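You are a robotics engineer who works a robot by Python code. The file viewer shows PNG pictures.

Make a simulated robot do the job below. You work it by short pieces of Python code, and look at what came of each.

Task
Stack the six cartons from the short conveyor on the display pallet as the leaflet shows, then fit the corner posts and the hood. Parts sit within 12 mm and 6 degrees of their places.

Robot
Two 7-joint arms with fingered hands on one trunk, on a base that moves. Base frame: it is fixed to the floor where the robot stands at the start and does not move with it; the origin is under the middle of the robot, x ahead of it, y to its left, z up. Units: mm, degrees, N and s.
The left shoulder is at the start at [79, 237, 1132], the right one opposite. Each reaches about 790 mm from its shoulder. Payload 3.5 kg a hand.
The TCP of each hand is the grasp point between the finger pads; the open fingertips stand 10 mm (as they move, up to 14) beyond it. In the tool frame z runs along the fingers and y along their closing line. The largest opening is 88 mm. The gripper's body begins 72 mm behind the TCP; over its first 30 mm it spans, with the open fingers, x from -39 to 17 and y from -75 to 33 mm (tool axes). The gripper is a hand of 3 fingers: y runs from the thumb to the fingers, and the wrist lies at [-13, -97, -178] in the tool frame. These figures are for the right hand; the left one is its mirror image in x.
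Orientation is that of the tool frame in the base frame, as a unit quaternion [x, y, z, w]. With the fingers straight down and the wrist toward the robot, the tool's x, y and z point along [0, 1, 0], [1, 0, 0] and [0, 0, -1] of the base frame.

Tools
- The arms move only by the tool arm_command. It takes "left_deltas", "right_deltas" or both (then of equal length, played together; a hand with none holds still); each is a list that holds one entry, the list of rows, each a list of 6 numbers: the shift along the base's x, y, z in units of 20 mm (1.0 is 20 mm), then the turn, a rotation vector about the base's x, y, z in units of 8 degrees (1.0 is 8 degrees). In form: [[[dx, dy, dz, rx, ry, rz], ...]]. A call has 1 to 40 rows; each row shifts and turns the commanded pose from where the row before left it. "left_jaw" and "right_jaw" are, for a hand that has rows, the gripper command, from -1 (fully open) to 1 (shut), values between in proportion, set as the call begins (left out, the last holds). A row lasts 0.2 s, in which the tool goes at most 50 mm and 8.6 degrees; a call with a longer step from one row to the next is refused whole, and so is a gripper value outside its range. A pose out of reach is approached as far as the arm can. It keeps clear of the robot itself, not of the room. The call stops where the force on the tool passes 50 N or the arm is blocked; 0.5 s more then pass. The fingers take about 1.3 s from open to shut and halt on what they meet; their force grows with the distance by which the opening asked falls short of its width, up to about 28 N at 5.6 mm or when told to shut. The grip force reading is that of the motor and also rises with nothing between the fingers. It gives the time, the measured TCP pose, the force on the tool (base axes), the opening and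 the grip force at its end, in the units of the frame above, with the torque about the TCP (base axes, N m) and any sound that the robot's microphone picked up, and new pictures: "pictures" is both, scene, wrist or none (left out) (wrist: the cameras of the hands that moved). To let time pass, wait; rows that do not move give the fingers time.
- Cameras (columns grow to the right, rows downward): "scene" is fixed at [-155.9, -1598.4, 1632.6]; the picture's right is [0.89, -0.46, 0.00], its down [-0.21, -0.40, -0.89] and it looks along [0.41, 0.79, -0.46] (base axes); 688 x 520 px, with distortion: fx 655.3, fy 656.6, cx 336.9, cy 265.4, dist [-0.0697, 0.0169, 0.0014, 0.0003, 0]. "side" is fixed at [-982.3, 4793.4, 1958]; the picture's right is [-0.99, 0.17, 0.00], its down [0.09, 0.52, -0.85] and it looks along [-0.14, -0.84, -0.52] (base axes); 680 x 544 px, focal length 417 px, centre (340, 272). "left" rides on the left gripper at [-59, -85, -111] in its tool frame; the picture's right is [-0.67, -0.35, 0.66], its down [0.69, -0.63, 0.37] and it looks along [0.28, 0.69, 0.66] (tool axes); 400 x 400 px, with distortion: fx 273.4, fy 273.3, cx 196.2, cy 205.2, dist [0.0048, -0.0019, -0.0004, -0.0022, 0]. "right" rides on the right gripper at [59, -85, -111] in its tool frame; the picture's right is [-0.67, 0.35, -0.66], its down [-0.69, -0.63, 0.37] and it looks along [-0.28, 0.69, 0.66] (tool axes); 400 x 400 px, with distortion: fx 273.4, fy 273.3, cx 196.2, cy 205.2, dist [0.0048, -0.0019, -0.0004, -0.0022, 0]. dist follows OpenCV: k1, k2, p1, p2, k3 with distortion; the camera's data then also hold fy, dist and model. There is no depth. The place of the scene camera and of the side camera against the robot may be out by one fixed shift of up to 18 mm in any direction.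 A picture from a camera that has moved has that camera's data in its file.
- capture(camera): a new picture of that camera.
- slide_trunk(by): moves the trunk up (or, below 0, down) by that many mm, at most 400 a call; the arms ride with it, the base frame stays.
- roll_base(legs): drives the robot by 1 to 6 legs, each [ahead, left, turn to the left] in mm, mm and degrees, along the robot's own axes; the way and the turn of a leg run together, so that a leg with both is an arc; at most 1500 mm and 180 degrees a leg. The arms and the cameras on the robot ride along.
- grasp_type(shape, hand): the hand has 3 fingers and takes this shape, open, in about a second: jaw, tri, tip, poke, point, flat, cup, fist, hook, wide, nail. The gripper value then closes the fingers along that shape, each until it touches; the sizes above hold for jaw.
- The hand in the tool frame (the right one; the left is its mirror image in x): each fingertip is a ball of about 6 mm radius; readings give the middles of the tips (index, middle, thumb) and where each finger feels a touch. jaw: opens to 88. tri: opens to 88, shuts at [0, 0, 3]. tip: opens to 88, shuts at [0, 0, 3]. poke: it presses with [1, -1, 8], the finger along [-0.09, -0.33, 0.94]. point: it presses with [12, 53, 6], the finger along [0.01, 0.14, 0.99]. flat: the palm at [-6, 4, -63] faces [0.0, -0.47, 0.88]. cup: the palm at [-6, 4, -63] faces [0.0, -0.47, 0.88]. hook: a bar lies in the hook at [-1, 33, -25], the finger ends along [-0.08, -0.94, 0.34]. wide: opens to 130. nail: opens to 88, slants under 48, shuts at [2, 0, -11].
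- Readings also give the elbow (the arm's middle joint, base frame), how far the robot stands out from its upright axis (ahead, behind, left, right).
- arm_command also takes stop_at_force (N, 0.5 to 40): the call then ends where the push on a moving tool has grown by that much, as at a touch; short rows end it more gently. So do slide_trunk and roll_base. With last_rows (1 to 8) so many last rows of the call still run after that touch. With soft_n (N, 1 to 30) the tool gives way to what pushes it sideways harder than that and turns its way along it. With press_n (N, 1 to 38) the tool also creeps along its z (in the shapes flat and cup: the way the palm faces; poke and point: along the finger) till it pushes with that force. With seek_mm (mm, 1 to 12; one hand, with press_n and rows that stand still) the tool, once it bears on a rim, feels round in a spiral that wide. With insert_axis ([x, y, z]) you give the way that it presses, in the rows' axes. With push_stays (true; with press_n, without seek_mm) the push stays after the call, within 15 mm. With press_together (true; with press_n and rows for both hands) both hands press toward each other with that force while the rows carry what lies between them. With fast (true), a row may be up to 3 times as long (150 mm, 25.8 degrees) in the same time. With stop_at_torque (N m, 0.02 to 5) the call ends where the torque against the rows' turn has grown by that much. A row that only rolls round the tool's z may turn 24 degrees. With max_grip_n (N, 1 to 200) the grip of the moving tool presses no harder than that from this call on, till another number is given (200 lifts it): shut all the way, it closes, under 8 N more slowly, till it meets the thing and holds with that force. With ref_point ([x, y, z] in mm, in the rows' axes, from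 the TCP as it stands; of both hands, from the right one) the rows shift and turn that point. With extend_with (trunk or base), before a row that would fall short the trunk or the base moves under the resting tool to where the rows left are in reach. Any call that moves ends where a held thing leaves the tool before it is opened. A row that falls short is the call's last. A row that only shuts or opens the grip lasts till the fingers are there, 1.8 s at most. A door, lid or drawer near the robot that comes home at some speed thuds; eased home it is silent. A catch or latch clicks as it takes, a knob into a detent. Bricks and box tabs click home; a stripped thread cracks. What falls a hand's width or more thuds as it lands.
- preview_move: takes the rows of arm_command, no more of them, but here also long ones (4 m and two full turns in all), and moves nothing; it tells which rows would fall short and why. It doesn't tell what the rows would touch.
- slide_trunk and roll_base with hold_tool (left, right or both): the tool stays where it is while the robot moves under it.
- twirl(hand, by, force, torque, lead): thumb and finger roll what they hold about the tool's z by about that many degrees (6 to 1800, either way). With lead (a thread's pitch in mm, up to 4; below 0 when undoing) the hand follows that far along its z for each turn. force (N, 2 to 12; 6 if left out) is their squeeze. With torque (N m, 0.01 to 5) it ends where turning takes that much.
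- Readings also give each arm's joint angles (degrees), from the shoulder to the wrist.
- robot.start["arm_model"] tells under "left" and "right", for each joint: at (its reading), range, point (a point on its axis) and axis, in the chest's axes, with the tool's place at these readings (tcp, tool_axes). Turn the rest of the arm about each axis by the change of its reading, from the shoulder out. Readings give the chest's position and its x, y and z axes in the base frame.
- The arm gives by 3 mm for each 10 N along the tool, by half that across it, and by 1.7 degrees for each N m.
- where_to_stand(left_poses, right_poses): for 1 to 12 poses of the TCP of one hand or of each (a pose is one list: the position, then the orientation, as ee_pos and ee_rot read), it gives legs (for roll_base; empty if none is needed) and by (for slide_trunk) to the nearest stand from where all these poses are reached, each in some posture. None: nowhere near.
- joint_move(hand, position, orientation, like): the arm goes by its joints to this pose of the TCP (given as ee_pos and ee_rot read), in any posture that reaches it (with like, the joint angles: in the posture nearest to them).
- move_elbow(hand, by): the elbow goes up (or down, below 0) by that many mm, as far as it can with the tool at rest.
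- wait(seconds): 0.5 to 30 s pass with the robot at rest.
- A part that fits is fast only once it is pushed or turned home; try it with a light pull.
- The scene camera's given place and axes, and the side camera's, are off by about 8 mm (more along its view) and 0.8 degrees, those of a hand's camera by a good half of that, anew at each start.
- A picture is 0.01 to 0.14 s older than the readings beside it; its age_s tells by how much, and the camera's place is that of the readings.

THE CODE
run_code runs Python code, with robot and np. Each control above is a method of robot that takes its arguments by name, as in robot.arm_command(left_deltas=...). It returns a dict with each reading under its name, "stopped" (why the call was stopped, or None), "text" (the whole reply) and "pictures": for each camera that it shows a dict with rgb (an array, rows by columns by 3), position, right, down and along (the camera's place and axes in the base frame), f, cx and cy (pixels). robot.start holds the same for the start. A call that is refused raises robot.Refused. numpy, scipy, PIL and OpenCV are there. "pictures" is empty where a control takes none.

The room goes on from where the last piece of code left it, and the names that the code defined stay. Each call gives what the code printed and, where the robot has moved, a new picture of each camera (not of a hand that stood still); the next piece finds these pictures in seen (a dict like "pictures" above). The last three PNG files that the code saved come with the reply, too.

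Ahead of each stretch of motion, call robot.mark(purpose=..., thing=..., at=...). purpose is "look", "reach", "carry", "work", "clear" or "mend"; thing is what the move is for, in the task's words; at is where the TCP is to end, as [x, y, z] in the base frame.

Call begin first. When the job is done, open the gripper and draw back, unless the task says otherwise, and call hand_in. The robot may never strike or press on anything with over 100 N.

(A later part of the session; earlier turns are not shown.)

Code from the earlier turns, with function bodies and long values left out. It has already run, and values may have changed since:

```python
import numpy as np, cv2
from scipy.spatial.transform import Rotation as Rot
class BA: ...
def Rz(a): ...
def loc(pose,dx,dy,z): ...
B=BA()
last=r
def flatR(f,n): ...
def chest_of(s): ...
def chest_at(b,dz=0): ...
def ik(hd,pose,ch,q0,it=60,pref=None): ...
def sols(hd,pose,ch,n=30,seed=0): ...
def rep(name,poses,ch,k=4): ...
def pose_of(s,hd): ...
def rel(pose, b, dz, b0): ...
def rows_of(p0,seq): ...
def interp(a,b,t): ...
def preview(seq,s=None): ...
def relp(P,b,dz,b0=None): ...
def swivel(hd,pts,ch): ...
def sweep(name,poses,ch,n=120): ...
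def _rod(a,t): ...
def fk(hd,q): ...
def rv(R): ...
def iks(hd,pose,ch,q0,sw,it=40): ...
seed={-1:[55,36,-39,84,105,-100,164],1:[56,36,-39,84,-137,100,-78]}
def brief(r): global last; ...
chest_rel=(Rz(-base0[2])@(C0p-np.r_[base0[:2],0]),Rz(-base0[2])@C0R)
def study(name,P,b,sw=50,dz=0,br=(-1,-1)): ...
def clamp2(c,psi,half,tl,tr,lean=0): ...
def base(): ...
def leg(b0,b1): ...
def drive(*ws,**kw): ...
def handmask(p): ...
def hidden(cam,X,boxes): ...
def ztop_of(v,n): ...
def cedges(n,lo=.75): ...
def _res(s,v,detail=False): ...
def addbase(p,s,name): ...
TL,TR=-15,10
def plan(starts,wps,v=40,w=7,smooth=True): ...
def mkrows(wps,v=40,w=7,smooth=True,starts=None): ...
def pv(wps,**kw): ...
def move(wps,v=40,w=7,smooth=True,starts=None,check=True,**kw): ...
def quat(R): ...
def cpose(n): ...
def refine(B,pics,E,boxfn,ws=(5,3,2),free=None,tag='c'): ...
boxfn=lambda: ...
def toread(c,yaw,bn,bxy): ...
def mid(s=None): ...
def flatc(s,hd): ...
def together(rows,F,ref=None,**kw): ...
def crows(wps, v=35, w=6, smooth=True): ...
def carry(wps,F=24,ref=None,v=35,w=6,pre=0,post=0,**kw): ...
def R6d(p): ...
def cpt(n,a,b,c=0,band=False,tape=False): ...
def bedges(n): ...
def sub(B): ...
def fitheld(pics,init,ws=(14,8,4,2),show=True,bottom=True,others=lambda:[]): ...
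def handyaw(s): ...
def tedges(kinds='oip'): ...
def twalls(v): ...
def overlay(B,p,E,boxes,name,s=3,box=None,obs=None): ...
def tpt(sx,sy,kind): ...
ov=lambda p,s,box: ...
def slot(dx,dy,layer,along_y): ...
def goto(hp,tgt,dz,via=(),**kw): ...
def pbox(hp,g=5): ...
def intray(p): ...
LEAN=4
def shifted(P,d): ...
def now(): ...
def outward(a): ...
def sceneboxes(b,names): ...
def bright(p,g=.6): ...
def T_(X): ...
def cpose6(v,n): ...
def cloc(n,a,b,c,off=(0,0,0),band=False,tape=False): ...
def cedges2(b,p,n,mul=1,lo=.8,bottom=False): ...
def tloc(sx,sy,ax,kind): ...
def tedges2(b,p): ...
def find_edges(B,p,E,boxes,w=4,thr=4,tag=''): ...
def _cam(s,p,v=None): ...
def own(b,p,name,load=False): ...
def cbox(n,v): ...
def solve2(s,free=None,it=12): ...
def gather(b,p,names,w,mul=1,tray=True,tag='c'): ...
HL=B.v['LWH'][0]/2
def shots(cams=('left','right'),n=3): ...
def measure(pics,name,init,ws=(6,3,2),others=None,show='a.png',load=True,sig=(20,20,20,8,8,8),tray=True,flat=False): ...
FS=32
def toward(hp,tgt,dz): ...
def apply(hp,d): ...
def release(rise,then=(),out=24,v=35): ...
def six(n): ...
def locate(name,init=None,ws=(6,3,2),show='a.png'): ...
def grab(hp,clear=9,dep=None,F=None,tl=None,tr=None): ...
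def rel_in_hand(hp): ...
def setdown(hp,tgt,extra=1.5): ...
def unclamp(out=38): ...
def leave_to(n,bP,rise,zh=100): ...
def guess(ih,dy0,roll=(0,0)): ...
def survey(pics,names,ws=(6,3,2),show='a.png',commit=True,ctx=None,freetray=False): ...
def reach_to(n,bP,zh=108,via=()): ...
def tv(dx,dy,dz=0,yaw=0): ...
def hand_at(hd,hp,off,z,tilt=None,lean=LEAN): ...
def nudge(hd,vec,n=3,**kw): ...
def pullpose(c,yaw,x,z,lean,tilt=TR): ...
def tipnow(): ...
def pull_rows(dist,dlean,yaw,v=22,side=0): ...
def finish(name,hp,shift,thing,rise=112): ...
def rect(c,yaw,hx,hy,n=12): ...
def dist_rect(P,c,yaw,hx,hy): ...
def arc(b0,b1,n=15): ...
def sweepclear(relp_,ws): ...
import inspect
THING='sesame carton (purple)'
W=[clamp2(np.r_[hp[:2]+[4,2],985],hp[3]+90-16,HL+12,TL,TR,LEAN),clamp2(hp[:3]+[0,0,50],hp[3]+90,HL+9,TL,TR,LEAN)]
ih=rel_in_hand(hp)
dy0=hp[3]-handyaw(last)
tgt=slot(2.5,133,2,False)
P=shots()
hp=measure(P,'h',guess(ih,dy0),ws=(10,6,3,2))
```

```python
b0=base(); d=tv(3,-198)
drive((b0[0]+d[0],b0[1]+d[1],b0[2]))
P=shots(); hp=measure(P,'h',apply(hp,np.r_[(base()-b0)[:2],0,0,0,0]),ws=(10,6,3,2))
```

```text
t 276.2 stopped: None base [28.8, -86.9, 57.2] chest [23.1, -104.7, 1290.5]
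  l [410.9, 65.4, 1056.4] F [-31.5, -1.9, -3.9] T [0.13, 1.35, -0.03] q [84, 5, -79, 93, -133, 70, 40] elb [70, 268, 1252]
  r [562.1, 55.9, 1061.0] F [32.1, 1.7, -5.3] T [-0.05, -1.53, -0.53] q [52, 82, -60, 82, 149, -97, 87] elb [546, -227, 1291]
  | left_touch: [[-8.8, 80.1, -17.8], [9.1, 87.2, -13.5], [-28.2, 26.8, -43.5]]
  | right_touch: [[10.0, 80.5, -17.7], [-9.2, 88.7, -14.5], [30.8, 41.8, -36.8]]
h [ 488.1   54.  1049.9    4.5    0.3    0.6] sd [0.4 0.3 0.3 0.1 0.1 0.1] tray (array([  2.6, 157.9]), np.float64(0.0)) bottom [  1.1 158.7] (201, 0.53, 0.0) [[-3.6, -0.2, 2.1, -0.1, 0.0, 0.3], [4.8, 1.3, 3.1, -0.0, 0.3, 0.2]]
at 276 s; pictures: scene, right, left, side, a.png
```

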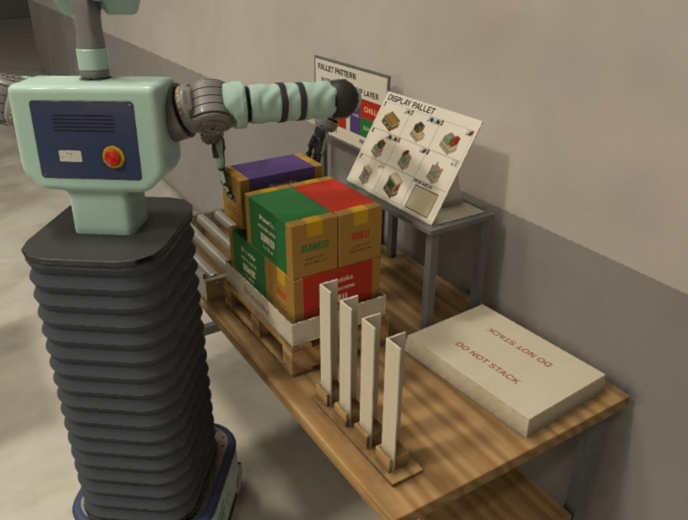

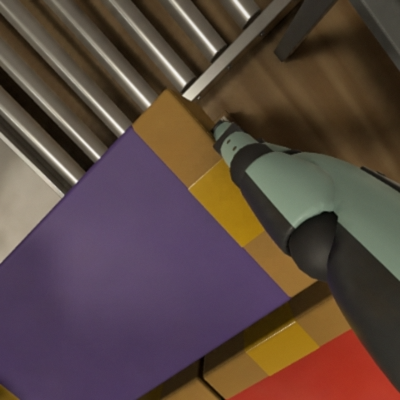

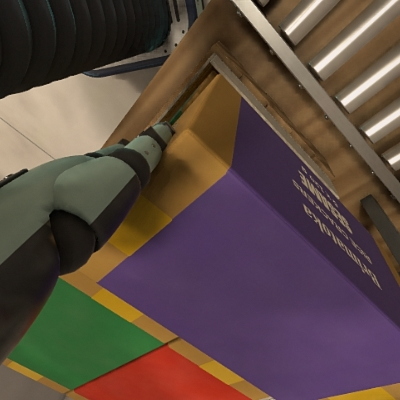

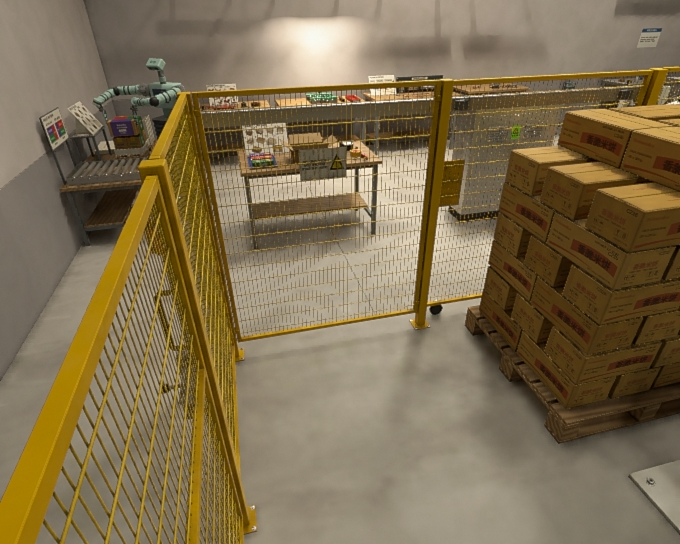

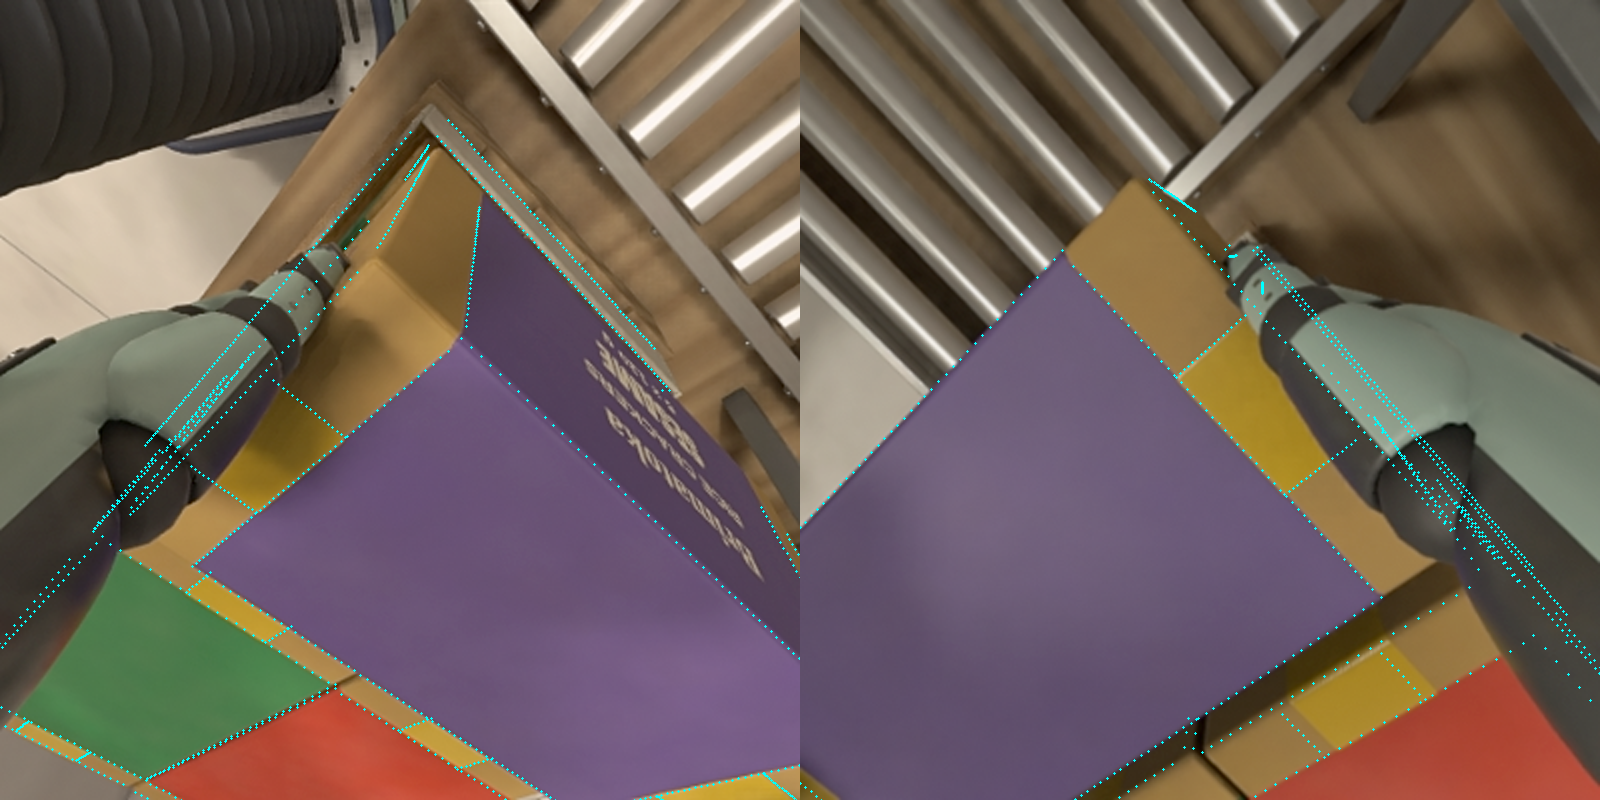

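```python
tgt=slot(3,132,2,False)
d=toward(hp,tgt,8); print(d.round(1))
carry([d*np.array([1,.75,1,1,1,1]),d],F=FS,ref=hp[:3],v=5,w=.7)
P=shots(); hp=measure(P,'h',apply(hp,d),ws=(6,3,2))
```

```text
[  2.4 -25.7 -15.9  -0.3  -0.6  -0. ]
t 278.6 stopped: None base [28.7, -86.7, 57.2] chest [22.2, -103.7, 1289.3]
  l [414.5, 39.9, 1040.9] F [-31.7, -1.3, -4.3] T [0.01, 1.33, -0.11] q [83, 1, -81, 91, -136, 69, 43] elb [81, 256, 1239]
  r [564.5, 32.4, 1046.5] F [32.3, 2.6, -5.4] T [0.04, -1.58, -0.45] q [47, 85, -60, 85, 148, -94, 83] elb [545, -246, 1293]
  | left_touch: [[-9.2, 80.8, -18.2], [9.7, 88.2, -13.7], [-25.6, 27.2, -45.4]]
  | right_touch: [[10.1, 80.4, -18.0], [-9.1, 87.9, -14.0], [30.0, 40.3, -37.5]]
  | left joints allow a turn about the tool's z of: [40.0, -110.0]
  | right joints allow a turn about the tool's z of: [40.0, -80.0]
  mid [490.5  32.7 979.6] 240.0 [[-8.8, 87.1, 1.2], [10.2, 97.4, 0.6], [-29.4, 50.5, -0.5]] [[10.4, 87.3, 1.5], [-8.6, 97.6, 0.1], [31.1, 49.7, -1.2]]
h [ 491.    29.1 1034.6    4.9    0.6   -0.2] sd [0.3 0.3 0.3 0.1 0.1 0.1] tray (array([  3.6, 132.8]), np.float64(0.4)) bottom [  4.1 134.2] (214, 0.52, 0.0) [[-2.6, -0.8, 1.7, -0.0, -0.0, 0.2], [2.6, -1.2, 1.5, 0.2, -0.2, -0.1]]
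at 279 s; pictures: scene, right, left, side, a.png
```

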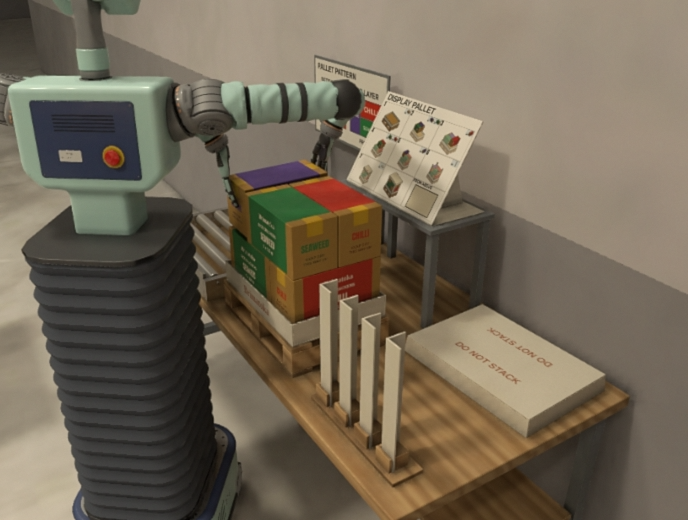

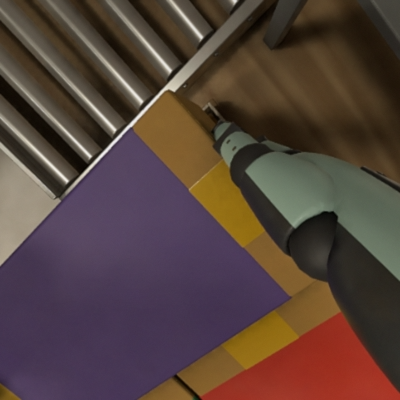

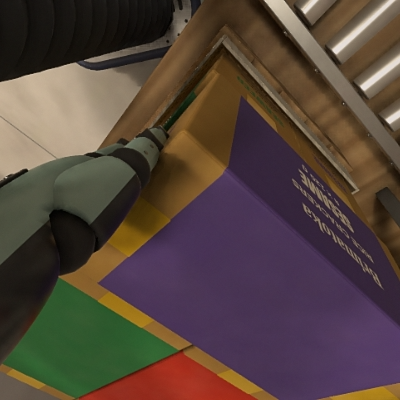

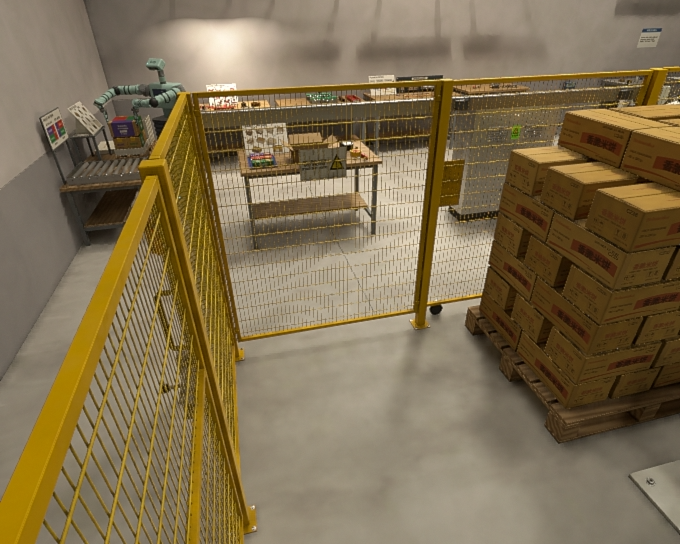

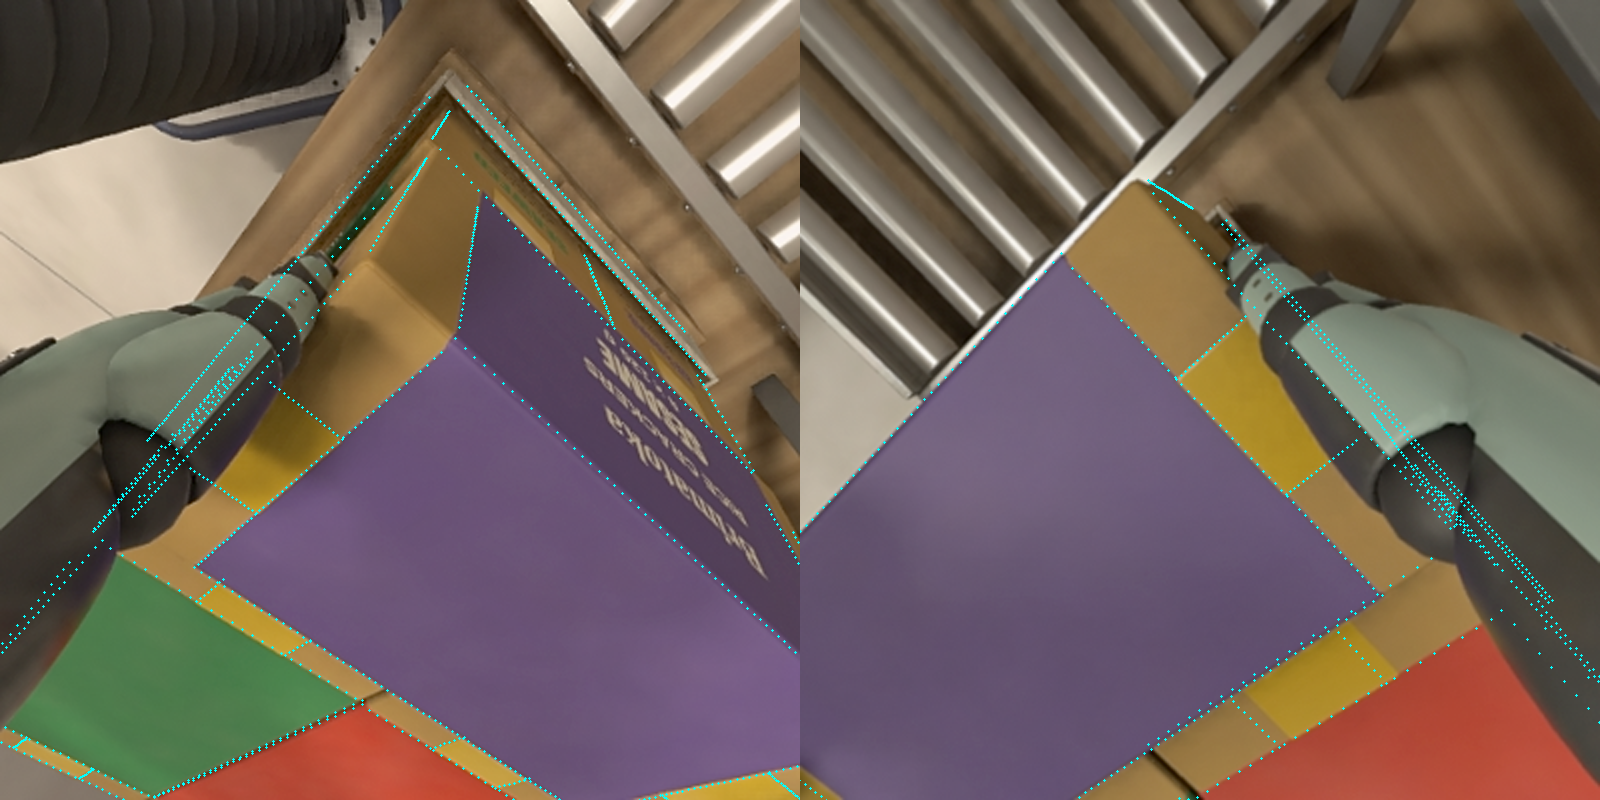

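```python
P=finish('A6',hp,tv(-.3,-2.2,-9.5,-.3),THING)
CN=[]
B.par('A6',np.r_[loc(B.v['tray'],0.5,131.5,0)[:2],B.v['tray'][2]])
b_=survey(P,['A6','A5','A4'],ws=(8,5,3,2),commit=False)
```

```text
t 280.1 stopped: None base [28.8, -86.7, 57.2] chest [21.8, -103.5, 1289.3]
  l [413.6, 39.2, 1032.2] F [-31.0, 0.3, 1.3] T [-0.1, 1.64, -0.3] q [82, 1, -81, 90, -136, 68, 42] elb [84, 249, 1236]
  r [564.5, 30.7, 1037.9] F [32.5, 2.8, -4.5] T [0.05, -1.7, -0.39] q [46, 84, -60, 84, 147, -92, 82] elb [543, -245, 1287]
  | left_touch: [[-9.7, 79.2, -17.7], [8.4, 87.6, -15.0], [-28.0, 27.3, -45.0]]
  | right_touch: [[9.4, 79.6, -18.1], [-8.0, 88.5, -14.2], [30.4, 40.9, -38.2]]
  | left joints allow a turn about the tool's z of: [40.0, -110.0]
  | right joints allow a turn about the tool's z of: [40.0, -80.0]
  mid [489.7  31.3 971.3] 241.6 [[-9.9, 88.1, 0.8], [8.5, 96.7, 1.6], [-30.1, 49.7, -0.2]] [[10.4, 87.3, 1.5], [-9.3, 97.2, 1.7], [31.1, 49.7, -1.2]]
t 280.8 stopped: None base [28.8, -86.7, 57.2] chest [21.8, -103.5, 1290.1]
  l [413.3, 38.4, 1031.9] F [-31.4, -0.2, 6.2] T [-0.1, 1.82, -0.29] q [82, 1, -81, 90, -136, 68, 42] elb [81, 254, 1233]
  r [563.6, 30.2, 1034.9] F [32.3, 2.3, -2.0] T [0.04, -1.74, -0.45] q [46, 84, -60, 84, 147, -92, 82] elb [543, -244, 1288]
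  | left_touch: [[-9.1, 79.5, -17.2], [9.7, 86.6, -12.9], [-27.2, 27.0, -44.4]]
  | right_touch: [[10.3, 79.3, -18.6], [-8.8, 86.9, -14.1], [30.5, 40.3, -38.1]]
  | left joints allow a turn about the tool's z of: [40.0, -110.0]
  | right joints allow a turn about the tool's z of: [40.0, -80.0]
  mid [489.1  30.8 969.7] 241.2 [[-10.9, 89.2, 1.8], [10.2, 97.4, 1.1], [-30.4, 49.8, -0.3]] [[9.9, 87.3, 2.0], [-9.3, 97.2, 1.7], [31.1, 49.7, -1.2]]
t 283.0 stopped: None base [28.7, -86.7, 57.2] chest [21.3, -103.8, 1290.1]
  l [386.5, 33.5, 1031.4] F [-0.2, -0.3, 0.4] T [-0.02, -0.01, -0.01] q [81, 4, -82, 98, -140, 69, 47] elb [71, 265, 1230]
  r [589.8, 35.1, 1035.2] F [-0.5, 0.4, -0.5] T [0.02, -0.01, 0.03] q [48, 81, -60, 76, 149, -97, 79] elb [545, -233, 1280]
  | left joints allow a turn about the tool's z of: [50.0, -140.0]
  | right joints allow a turn about the tool's z of: [40.0, -80.0]
  mid [488.9  31.  969.5] 294.2
A6 (array([ -2.1, 133.5]), np.float64(0.1)) [0.2 0.2 0.1]
(330, 0.53, 0.0) [[-0.4, -1.7, 1.8, 0.1, 0.0, 0.1], [-0.8, 2.3, 0.6, -0.1, -0.0, -0.3]]
A6 (array([ -0.9, 133.6]), np.float64(0.4)) [0.4 0.3 0.1]
A5 (array([-62.5, -61.3]), np.float64(0.3)) [0.5 0.4 0.1]
A4 (array([ 65.6, -62.2]), np.float64(-0.9)) [0.8 0.3 0.3]
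(329, 0.44, 0.0) [[0.0, -0.5, 1.9, -0.0, 0.0, 0.1], [0.1, 0.8, 0.6, 0.0, 0.1, -0.1]]
at 283 s; pictures: scene, right, left, side, a.png
```

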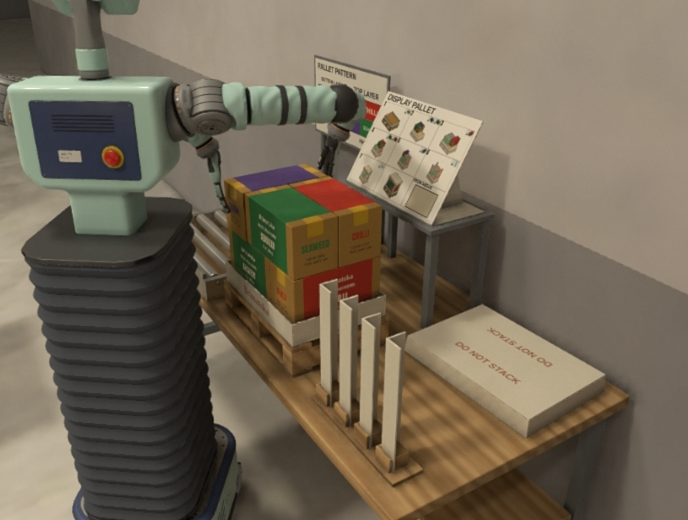

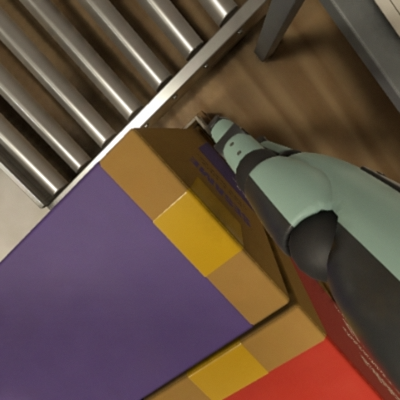

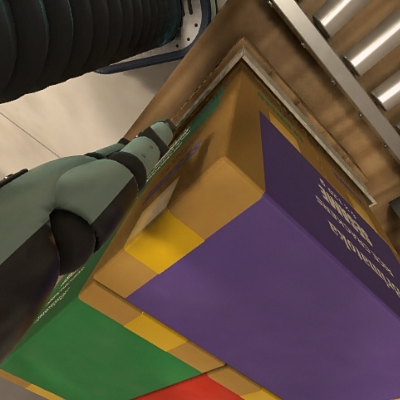

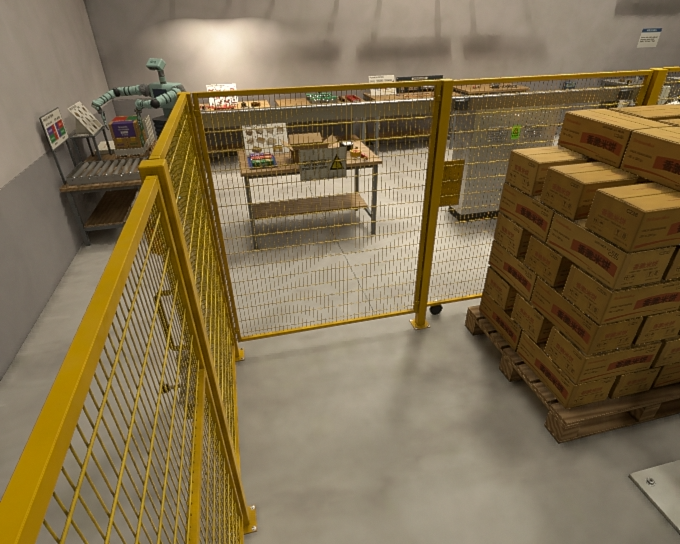

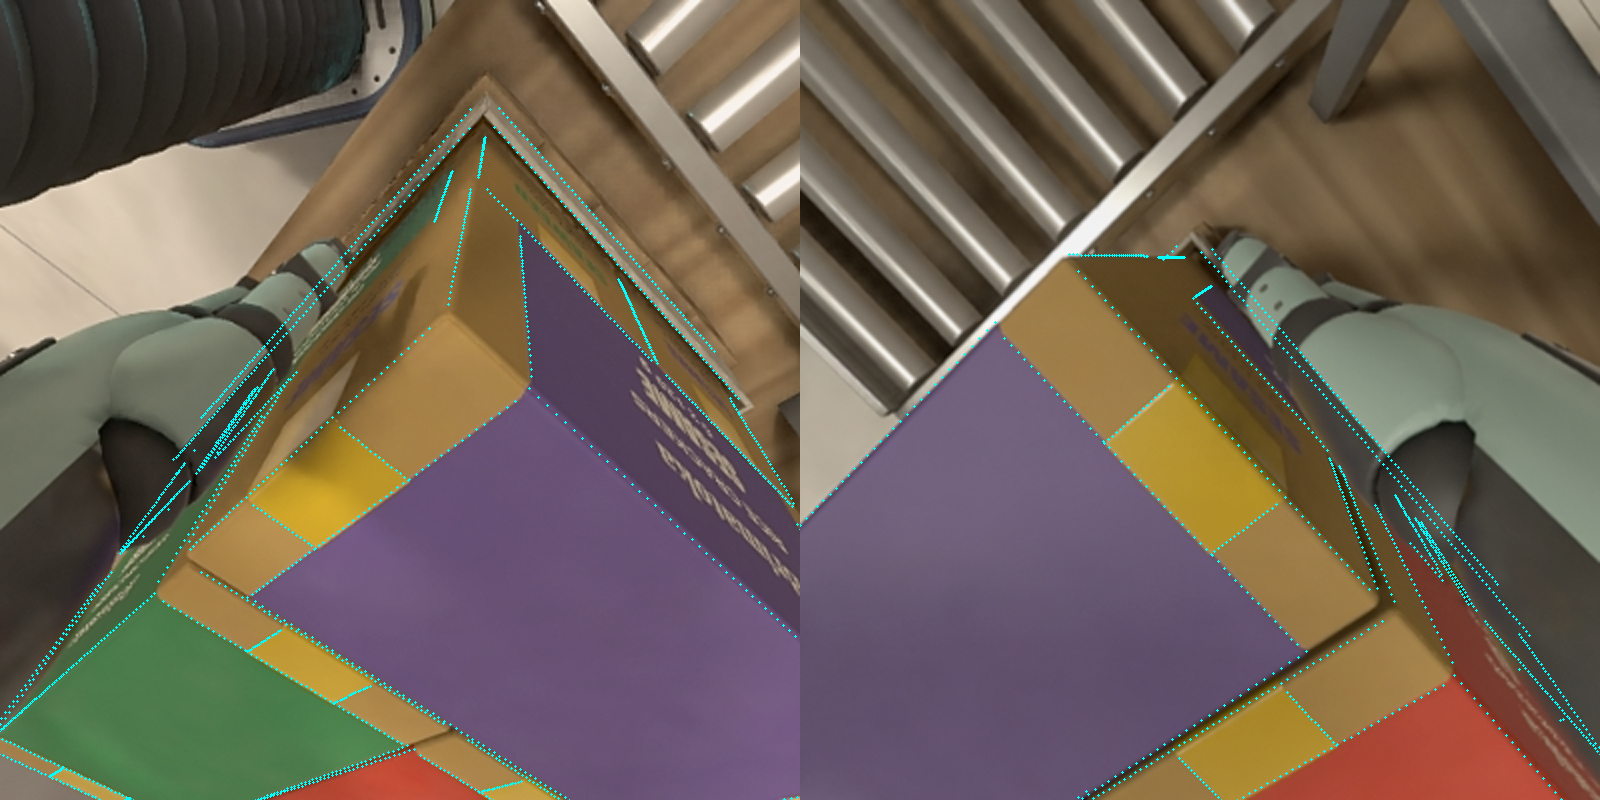

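```python
import types
for n in ['A6','A5']: B.par(n,b_.v[n])
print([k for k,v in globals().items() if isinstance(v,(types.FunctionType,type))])
print({k:np.round(v,1).tolist() for k,v in B.v.items() if not k.startswith('o_')})
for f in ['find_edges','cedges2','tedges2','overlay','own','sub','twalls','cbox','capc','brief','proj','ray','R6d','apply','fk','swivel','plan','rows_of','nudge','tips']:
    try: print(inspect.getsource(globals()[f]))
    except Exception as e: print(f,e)
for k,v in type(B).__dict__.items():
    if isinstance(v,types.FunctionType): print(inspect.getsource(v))
```

```text
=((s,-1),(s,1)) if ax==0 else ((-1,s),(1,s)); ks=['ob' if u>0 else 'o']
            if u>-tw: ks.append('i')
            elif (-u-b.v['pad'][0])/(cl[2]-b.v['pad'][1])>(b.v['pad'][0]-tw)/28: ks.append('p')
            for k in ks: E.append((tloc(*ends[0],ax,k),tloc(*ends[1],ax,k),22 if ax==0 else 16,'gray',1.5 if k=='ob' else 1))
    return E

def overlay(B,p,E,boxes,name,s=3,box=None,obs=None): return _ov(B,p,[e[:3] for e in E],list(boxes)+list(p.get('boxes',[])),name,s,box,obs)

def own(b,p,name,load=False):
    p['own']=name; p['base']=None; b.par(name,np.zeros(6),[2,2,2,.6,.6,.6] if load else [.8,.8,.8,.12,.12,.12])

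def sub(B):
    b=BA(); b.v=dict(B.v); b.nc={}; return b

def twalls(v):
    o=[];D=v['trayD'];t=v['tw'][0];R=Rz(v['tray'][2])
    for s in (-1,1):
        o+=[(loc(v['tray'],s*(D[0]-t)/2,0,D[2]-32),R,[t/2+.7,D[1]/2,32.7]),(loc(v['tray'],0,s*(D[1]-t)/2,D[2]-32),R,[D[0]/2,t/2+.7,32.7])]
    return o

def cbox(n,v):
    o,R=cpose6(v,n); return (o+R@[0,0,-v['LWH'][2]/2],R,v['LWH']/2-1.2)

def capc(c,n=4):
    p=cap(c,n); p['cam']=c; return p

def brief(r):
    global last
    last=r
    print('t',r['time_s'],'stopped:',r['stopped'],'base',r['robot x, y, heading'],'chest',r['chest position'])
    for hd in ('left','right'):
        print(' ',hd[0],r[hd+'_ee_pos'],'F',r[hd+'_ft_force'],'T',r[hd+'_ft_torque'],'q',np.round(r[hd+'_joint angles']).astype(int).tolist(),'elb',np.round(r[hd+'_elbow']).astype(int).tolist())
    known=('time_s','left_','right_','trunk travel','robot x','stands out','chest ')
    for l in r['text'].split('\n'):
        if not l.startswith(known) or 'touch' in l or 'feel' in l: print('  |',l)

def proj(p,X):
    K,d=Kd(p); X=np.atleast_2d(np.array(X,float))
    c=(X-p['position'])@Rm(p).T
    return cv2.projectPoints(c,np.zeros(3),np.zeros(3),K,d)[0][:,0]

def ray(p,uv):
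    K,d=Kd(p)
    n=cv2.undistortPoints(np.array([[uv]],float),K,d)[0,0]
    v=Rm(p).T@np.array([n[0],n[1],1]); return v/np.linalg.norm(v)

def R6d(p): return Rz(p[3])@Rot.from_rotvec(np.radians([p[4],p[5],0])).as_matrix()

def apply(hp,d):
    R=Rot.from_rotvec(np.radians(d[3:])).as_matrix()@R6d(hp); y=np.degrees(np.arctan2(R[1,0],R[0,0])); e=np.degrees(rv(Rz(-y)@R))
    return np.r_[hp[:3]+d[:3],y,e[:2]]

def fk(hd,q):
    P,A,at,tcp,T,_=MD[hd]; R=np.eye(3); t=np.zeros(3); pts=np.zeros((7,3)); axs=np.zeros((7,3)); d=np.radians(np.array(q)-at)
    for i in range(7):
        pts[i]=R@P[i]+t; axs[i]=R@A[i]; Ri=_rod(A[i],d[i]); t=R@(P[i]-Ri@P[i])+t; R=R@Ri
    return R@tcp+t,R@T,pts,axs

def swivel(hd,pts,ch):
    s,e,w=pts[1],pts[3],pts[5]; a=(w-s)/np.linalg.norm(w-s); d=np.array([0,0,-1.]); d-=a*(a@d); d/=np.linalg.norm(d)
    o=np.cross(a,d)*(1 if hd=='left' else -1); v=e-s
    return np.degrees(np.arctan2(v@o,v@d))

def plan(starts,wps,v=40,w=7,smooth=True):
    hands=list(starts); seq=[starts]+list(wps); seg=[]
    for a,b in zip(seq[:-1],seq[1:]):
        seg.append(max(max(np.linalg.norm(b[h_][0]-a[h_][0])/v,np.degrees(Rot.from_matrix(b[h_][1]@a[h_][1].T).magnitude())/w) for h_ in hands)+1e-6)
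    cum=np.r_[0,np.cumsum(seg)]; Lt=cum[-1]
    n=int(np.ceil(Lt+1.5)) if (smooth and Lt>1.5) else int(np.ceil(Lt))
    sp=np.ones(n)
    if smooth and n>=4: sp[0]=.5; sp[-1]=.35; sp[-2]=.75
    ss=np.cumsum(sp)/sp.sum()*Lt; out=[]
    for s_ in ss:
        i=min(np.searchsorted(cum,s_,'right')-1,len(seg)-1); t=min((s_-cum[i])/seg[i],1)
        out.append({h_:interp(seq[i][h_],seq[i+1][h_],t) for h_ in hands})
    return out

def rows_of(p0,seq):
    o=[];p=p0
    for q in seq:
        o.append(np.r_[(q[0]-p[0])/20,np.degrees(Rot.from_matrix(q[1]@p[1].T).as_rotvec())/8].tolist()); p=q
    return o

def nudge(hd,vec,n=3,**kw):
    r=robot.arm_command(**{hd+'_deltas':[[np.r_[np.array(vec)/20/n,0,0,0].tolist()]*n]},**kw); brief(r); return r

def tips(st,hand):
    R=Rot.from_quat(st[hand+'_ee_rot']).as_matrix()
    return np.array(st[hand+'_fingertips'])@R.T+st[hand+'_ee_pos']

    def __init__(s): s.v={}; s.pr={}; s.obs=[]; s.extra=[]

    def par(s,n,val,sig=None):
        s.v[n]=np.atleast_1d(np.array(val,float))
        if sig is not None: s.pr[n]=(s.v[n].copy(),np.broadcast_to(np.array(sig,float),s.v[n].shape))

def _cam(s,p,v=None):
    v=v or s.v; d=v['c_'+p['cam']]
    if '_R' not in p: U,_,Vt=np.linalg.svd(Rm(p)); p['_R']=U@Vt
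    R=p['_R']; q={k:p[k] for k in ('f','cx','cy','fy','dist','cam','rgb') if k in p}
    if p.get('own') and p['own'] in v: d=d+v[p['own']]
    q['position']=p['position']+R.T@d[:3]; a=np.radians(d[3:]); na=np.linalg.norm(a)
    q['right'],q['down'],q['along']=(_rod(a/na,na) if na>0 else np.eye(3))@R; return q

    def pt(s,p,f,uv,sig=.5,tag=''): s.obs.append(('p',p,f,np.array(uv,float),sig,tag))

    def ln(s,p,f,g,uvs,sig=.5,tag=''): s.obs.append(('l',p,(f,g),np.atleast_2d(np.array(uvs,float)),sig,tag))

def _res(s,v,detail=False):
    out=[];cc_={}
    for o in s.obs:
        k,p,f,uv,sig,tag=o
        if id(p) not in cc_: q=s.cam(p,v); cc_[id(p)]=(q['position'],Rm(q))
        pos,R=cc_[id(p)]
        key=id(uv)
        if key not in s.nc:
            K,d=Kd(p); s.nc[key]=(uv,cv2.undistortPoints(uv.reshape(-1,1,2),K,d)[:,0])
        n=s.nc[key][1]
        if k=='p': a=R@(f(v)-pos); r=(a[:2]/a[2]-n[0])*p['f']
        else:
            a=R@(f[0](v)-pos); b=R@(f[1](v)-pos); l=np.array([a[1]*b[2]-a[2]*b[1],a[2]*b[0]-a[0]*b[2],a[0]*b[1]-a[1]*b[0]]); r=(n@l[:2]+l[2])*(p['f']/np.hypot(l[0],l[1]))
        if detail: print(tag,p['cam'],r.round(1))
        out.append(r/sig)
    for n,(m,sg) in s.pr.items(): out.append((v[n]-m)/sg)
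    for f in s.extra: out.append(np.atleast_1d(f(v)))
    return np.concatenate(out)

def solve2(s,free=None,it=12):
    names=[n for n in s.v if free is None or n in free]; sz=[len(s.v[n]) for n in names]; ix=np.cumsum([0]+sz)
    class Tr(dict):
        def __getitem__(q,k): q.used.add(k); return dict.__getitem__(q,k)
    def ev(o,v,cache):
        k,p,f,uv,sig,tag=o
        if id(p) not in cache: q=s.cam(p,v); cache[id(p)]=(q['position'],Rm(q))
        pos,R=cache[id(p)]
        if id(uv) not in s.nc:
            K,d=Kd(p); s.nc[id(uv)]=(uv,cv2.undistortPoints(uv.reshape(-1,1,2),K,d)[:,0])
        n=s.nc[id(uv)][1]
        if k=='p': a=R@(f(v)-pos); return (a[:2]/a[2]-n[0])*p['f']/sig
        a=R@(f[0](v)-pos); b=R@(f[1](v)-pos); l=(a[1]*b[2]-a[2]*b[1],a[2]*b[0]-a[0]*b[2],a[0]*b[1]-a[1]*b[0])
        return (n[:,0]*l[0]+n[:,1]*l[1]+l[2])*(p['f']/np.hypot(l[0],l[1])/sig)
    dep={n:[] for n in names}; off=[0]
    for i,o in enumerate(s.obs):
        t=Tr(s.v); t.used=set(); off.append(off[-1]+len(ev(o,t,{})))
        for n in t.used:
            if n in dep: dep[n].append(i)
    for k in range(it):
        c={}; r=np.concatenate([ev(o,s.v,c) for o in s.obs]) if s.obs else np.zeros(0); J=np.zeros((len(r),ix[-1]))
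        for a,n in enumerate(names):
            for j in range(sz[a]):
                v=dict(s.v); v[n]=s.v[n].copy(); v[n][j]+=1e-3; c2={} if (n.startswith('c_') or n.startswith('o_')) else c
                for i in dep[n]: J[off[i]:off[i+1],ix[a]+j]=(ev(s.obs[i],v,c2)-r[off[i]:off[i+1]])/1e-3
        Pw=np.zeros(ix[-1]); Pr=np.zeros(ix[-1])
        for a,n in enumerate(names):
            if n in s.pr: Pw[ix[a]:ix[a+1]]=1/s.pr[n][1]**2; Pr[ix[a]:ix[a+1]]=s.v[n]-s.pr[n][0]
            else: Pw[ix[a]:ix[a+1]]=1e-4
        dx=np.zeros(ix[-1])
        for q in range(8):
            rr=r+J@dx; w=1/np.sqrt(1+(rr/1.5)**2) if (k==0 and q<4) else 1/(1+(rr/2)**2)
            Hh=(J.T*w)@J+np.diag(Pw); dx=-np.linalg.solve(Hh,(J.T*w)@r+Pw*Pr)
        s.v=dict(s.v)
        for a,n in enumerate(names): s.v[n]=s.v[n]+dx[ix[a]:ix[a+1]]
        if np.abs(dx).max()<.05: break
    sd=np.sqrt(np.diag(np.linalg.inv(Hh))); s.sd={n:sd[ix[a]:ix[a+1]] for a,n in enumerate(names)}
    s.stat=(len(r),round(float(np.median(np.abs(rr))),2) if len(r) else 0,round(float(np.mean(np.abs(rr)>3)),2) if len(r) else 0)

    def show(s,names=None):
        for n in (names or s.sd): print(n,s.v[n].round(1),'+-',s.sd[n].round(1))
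at 283 s; pictures: none, as the robot has not moved
```

```python
R0=np.array([[0,1,0],[1,0,0],[0,0,-1.]])
def pinchR(yaw,tilt=0): return Rz(yaw)@R0@Rot.from_euler('y',tilt,degrees=True).as_matrix()
TY=B.v['tray'][2]
def Tp(x,y,z): return loc(B.v['tray'],x,y,z)
def ppick(n,legn,s,z=932):
    o=B.v[n]
    return (loc(o,1.75,-s,z),pinchR(o[2])) if legn=='F' else (loc(o,s,-1.75,z),pinchR(o[2]-90))
CORN={'FL':(-1,1),'BL':(1,1),'FR':(-1,-1),'BR':(1,-1)}
def pplace(cn,s,z): sx,sy=CORN[cn]; return (Tp(sx*(137.2-s),sy*200.95,z),pinchR(TY-90*sy))
print(chest_rel, last['trunk travel left (down, up)'], seed, last['chest axes'])
def best(hd,pose,b,dz,br,sws=(40,60,80,100)):
    o=[]
    for sw in sws:
        q,e,pts,m=iks(hd,pose,chest_at(np.array(b,float),dz),seed[br],sw)
        o.append((m if e<2 else -e,sw,q,pts))
    return o
def rep2(nm,hd,pose,b,dz,br):
    o=best(hd,pose,b,dz,br); k=max(o,key=lambda a:a[0])
    print(nm,hd[0],'br',br,[int(a[0]) for a in o],'sw',k[1],k[2].round().astype(int).tolist(),'elb',k[3][3].round().astype(int).tolist(),'wr',k[3][5].round().astype(int).tolist())
for b,dz in [((30,-300,4.5),60),((0,-330,-10),60)]:
    print('--',b,dz)
    for br in (1,-1):
        rep2('p0 S','left',ppick('p0','S',24),b,dz,br); rep2('p1 F','left',ppick('p1','F',27),b,dz,br)
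        rep2('p0 S up','left',ppick('p0','S',24,1095),b,dz,br); rep2('p1 F up','left',ppick('p1','F',27,1095),b,dz,br)
        rep2('FL','left',pplace('FL',24,1090),b,dz,br); rep2('BL','left',pplace('BL',27,1042),b,dz,br)
    for br in (-1,1):
        rep2('p0 F','right',ppick('p0','F',24),b,dz,br); rep2('p1 S','right',ppick('p1','S',27),b,dz,br)
        rep2('p0 F up','right',ppick('p0','F',24,1095),b,dz,br); rep2('p1 S up','right',ppick('p1','S',27,1095),b,dz,br)
        rep2('FR','right',pplace('FR',24,1090),b,dz,br); rep2('BR','right',pplace('BR',27,1042),b,dz,br)
```

```text
(array([ -14.10154932,    0.8753895 , 1229.7       ]), array([[ 0.99809831, -0.00174533,  0.06150235],
       [ 0.00184201,  0.99999848, -0.00129266],
       [-0.0615    ,  0.0014    ,  0.9981    ]])) [-364.0, 90.0] {-1: [55, 36, -39, 84, 105, -100, 164], 1: [56, 36, -39, 84, -137, 100, -78]} [[0.5382, 0.8425, -0.0253], [-0.8427, 0.5384, 0.0022], [0.0155, 0.0201, 0.9997]]
-- (30, -300, 4.5) 60
p0 S l br 1 [15, 27, 19, 13] sw 60 [61, 5, -66, 73, -132, 63, 143] elb [303, -84, 1130] wr [424, -344, 1110]
p1 F l br 1 [-17, -15, -14, -14] sw 80 [81, -37, -84, 27, -168, 86, -111] elb [218, -291, 1197] wr [308, -549, 1110]
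p0 S up l br 1 [10, 24, 15, 9] sw 60 [73, 8, -54, 86, -134, 84, 147] elb [337, -81, 1197] wr [424, -344, 1273]
p1 F up l br 1 [-10, -5, -11, 2] sw 100 [109, -21, -78, 53, -153, 104, -114] elb [278, -266, 1310] wr [308, -549, 1273]
FL l br 1 [14, 41, 41, 40] sw 60 [19, 64, 2, 103, -117, 121, 75] elb [105, 216, 1172] wr [374, 186, 1268]
BL l br 1 [-364, -87, -251, -194] sw 60 [75, 32, -7, 1, -163, 129, 24] elb [309, 83, 1220] wr [574, 185, 1178]
p0 S l br -1 [21, 27, 31, 31] sw 100 [83, 9, -95, 74, 100, -35, -3] elb [346, -94, 1228] wr [424, -344, 1110]
p1 F l br -1 [-17, -15, -14, -14] sw 80 [81, -37, -84, 27, 62, -86, 119] elb [218, -291, 1197] wr [308, -549, 1110]
p0 S up l br -1 [22, 31, 38, 41] sw 100 [97, 18, -83, 87, 110, -50, 8] elb [357, -69, 1321] wr [424, -344, 1273]
p1 F up l br -1 [-10, -5, 0, 2] sw 100 [109, -21, -78, 53, 93, -104, 132] elb [278, -266, 1310] wr [308, -549, 1273]
FL l br -1 [9, 18, 17, 10] sw 60 [19, 64, 2, 103, 145, -121, -23] elb [105, 216, 1172] wr [374, 186, 1268]
BL l br -1 [-370, -99, -137, -74] sw 100 [83, 38, -77, -6, 167, -112, -79] elb [309, 100, 1264] wr [563, 232, 1234]
p0 F r br -1 [12, 12, 11, 10] sw 40 [4, 35, -28, 131, 38, -101, 75] elb [118, -693, 1034] wr [303, -486, 1110]
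p1 S r br -1 [-69, -46, 5, 25] sw 100 [68, 52, -90, 111, 107, -129, -146] elb [344, -682, 1232] wr [407, -430, 1110]
p0 F up r br -1 [-1, -2, -3, -4] sw 40 [26, 36, -16, 146, 100, -161, 119] elb [233, -680, 1073] wr [303, -486, 1273]
p1 S up r br -1 [-265, -167, -72, 11] sw 100 [84, 63, -81, 123, 145, -153, -131] elb [338, -703, 1329] wr [407, -430, 1273]
FR r br -1 [27, 26, 26, 25] sw 40 [43, 27, -26, 117, 111, -117, 18] elb [306, -612, 1100] wr [421, -408, 1268]
BR r br -1 [35, 35, 28, 10] sw 60 [75, 20, -45, 37, 120, -91, -41] elb [385, -515, 1227] wr [644, -391, 1220]
p0 F r br 1 [4, 2, -2, -5] sw 40 [4, 35, -28, 131, 156, 101, -167] elb [118, -693, 1034] wr [303, -486, 1110]
p1 S r br 1 [-98, -56, 5, -2] sw 80 [49, 49, -68, 110, 157, 159, -93] elb [306, -694, 1162] wr [407, -430, 1110]
p0 F up r br 1 [-1, -4, -7, -4] sw 40 [26, 36, -16, 146, 137, 161, 156] elb [233, -680, 1072] wr [303, -486, 1273]
p1 S up r br 1 [-278, -165, -68, 0] sw 100 [84, 63, -81, 123, -164, 153, -79] elb [338, -703, 1329] wr [407, -430, 1273]
FR r br 1 [17, 26, 26, 23] sw 60 [52, 41, -40, 117, -126, 93, 134] elb [329, -660, 1163] wr [421, -408, 1268]
BR r br 1 [27, 35, 35, 35] sw 100 [86, 25, -84, 38, -68, 75, 86] elb [393, -522, 1273] wr [644, -391, 1220]
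-- (0, -330, -10) 60
p0 S l br 1 [12, 24, 11, 0] sw 60 [51, 24, -58, 89, -137, 66, 148] elb [322, -76, 1114] wr [424, -344, 1110]
p1 F l br 1 [8, 2, -14, 5] sw 40 [56, -15, -57, 60, 143, 112, -131] elb [254, -267, 1112] wr [308, -549, 1110]
p0 S up l br 1 [8, 20, 9, 1] sw 60 [64, 28, -47, 100, -136, 88, 151] elb [361, -79, 1182] wr [424, -344, 1273]
p1 F up l br 1 [8, 14, -13, 6] sw 60 [78, -6, -56, 75, 150, 142, -145] elb [319, -269, 1209] wr [308, -549, 1273]
FL l br 1 [4, 37, 44, 31] sw 80 [-19, 79, 26, 100, -96, 105, 72] elb [89, 204, 1243] wr [374, 185, 1268]
BL l br 1 [-165, -17, -159, -250] sw 60 [76, 50, -13, -12, -154, 123, 15] elb [339, 53, 1254] wr [588, 193, 1218]
p0 S l br -1 [38, 47, 52, 54] sw 100 [77, 31, -93, 89, 86, -34, 10] elb [378, -88, 1231] wr [424, -344, 1110]
p1 F l br -1 [8, 12, 15, 15] sw 100 [86, -8, -97, 61, 78, -94, 142] elb [312, -286, 1224] wr [308, -549, 1110]
p0 S up l br -1 [39, 43, 43, 42] sw 60 [64, 28, -47, 100, 95, -88, 23] elb [361, -79, 1181] wr [424, -344, 1273]
p1 F up l br -1 [9, 16, 22, 25] sw 100 [101, 3, -82, 76, 97, -113, 147] elb [339, -267, 1318] wr [308, -549, 1273]
FL l br -1 [0, 13, 13, 7] sw 60 [-8, 65, 30, 101, 150, -126, -25] elb [103, 183, 1175] wr [374, 186, 1268]
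BL l br -1 [-60, -63, -260, -449] sw 40 [78, 54, 143, 15, -50, -117, -85] elb [328, 72, 1261] wr [565, 232, 1233]
p0 F r br -1 [30, 29, 29, 29] sw 40 [27, 25, -44, 114, 41, -98, 73] elb [112, -690, 1040] wr [303, -486, 1110]
p1 S r br -1 [-24, -8, 15, 9] sw 80 [65, 26, -76, 86, 104, -145, -157] elb [257, -667, 1171] wr [407, -430, 1110]
p0 F up r br -1 [18, 17, 16, 16] sw 40 [43, 23, -32, 126, 80, -140, 98] elb [193, -681, 1092] wr [303, -486, 1273]
p1 S up r br -1 [-182, -124, -46, 15] sw 100 [92, 37, -83, 99, 137, -148, -147] elb [282, -684, 1324] wr [407, -430, 1273]
FR r br -1 [33, 43, 45, 35] sw 80 [79, 28, -66, 92, 118, -73, -11] elb [286, -661, 1251] wr [421, -408, 1268]
BR r br -1 [-404, -171, -524, -259] sw 60 [99, -5, 164, 20, -88, -83, -63] elb [286, -527, 1203] wr [565, -463, 1184]
p0 F r br 1 [3, -5, -13, -12] sw 40 [27, 25, -44, 114, 160, 98, -167] elb [112, -689, 1040] wr [303, -486, 1110]
p1 S r br 1 [-34, -9, -4, 3] sw 100 [78, 27, -94, 86, -160, 124, -68] elb [282, -659, 1231] wr [407, -430, 1110]
p0 F up r br 1 [1, -10, -3, 9] sw 100 [88, 54, -83, 128, -155, 87, -118] elb [235, -759, 1331] wr [303, -486, 1273]
p1 S up r br 1 [-193, -126, -46, 0] sw 100 [92, 37, -83, 99, -164, 148, -88] elb [282, -684, 1324] wr [407, -430, 1273]
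FR r br 1 [19, 41, 43, 42] sw 80 [79, 28, -66, 92, -102, 73, 129] elb [286, -661, 1251] wr [421, -408, 1268]
BR r br 1 [-325, -306, -449, -172] sw 100 [75, -20, 60, 32, 127, 114, 63] elb [291, -505, 1233] wr [559, -438, 1154]
at 283 s; pictures: none, as the robot has not moved
```

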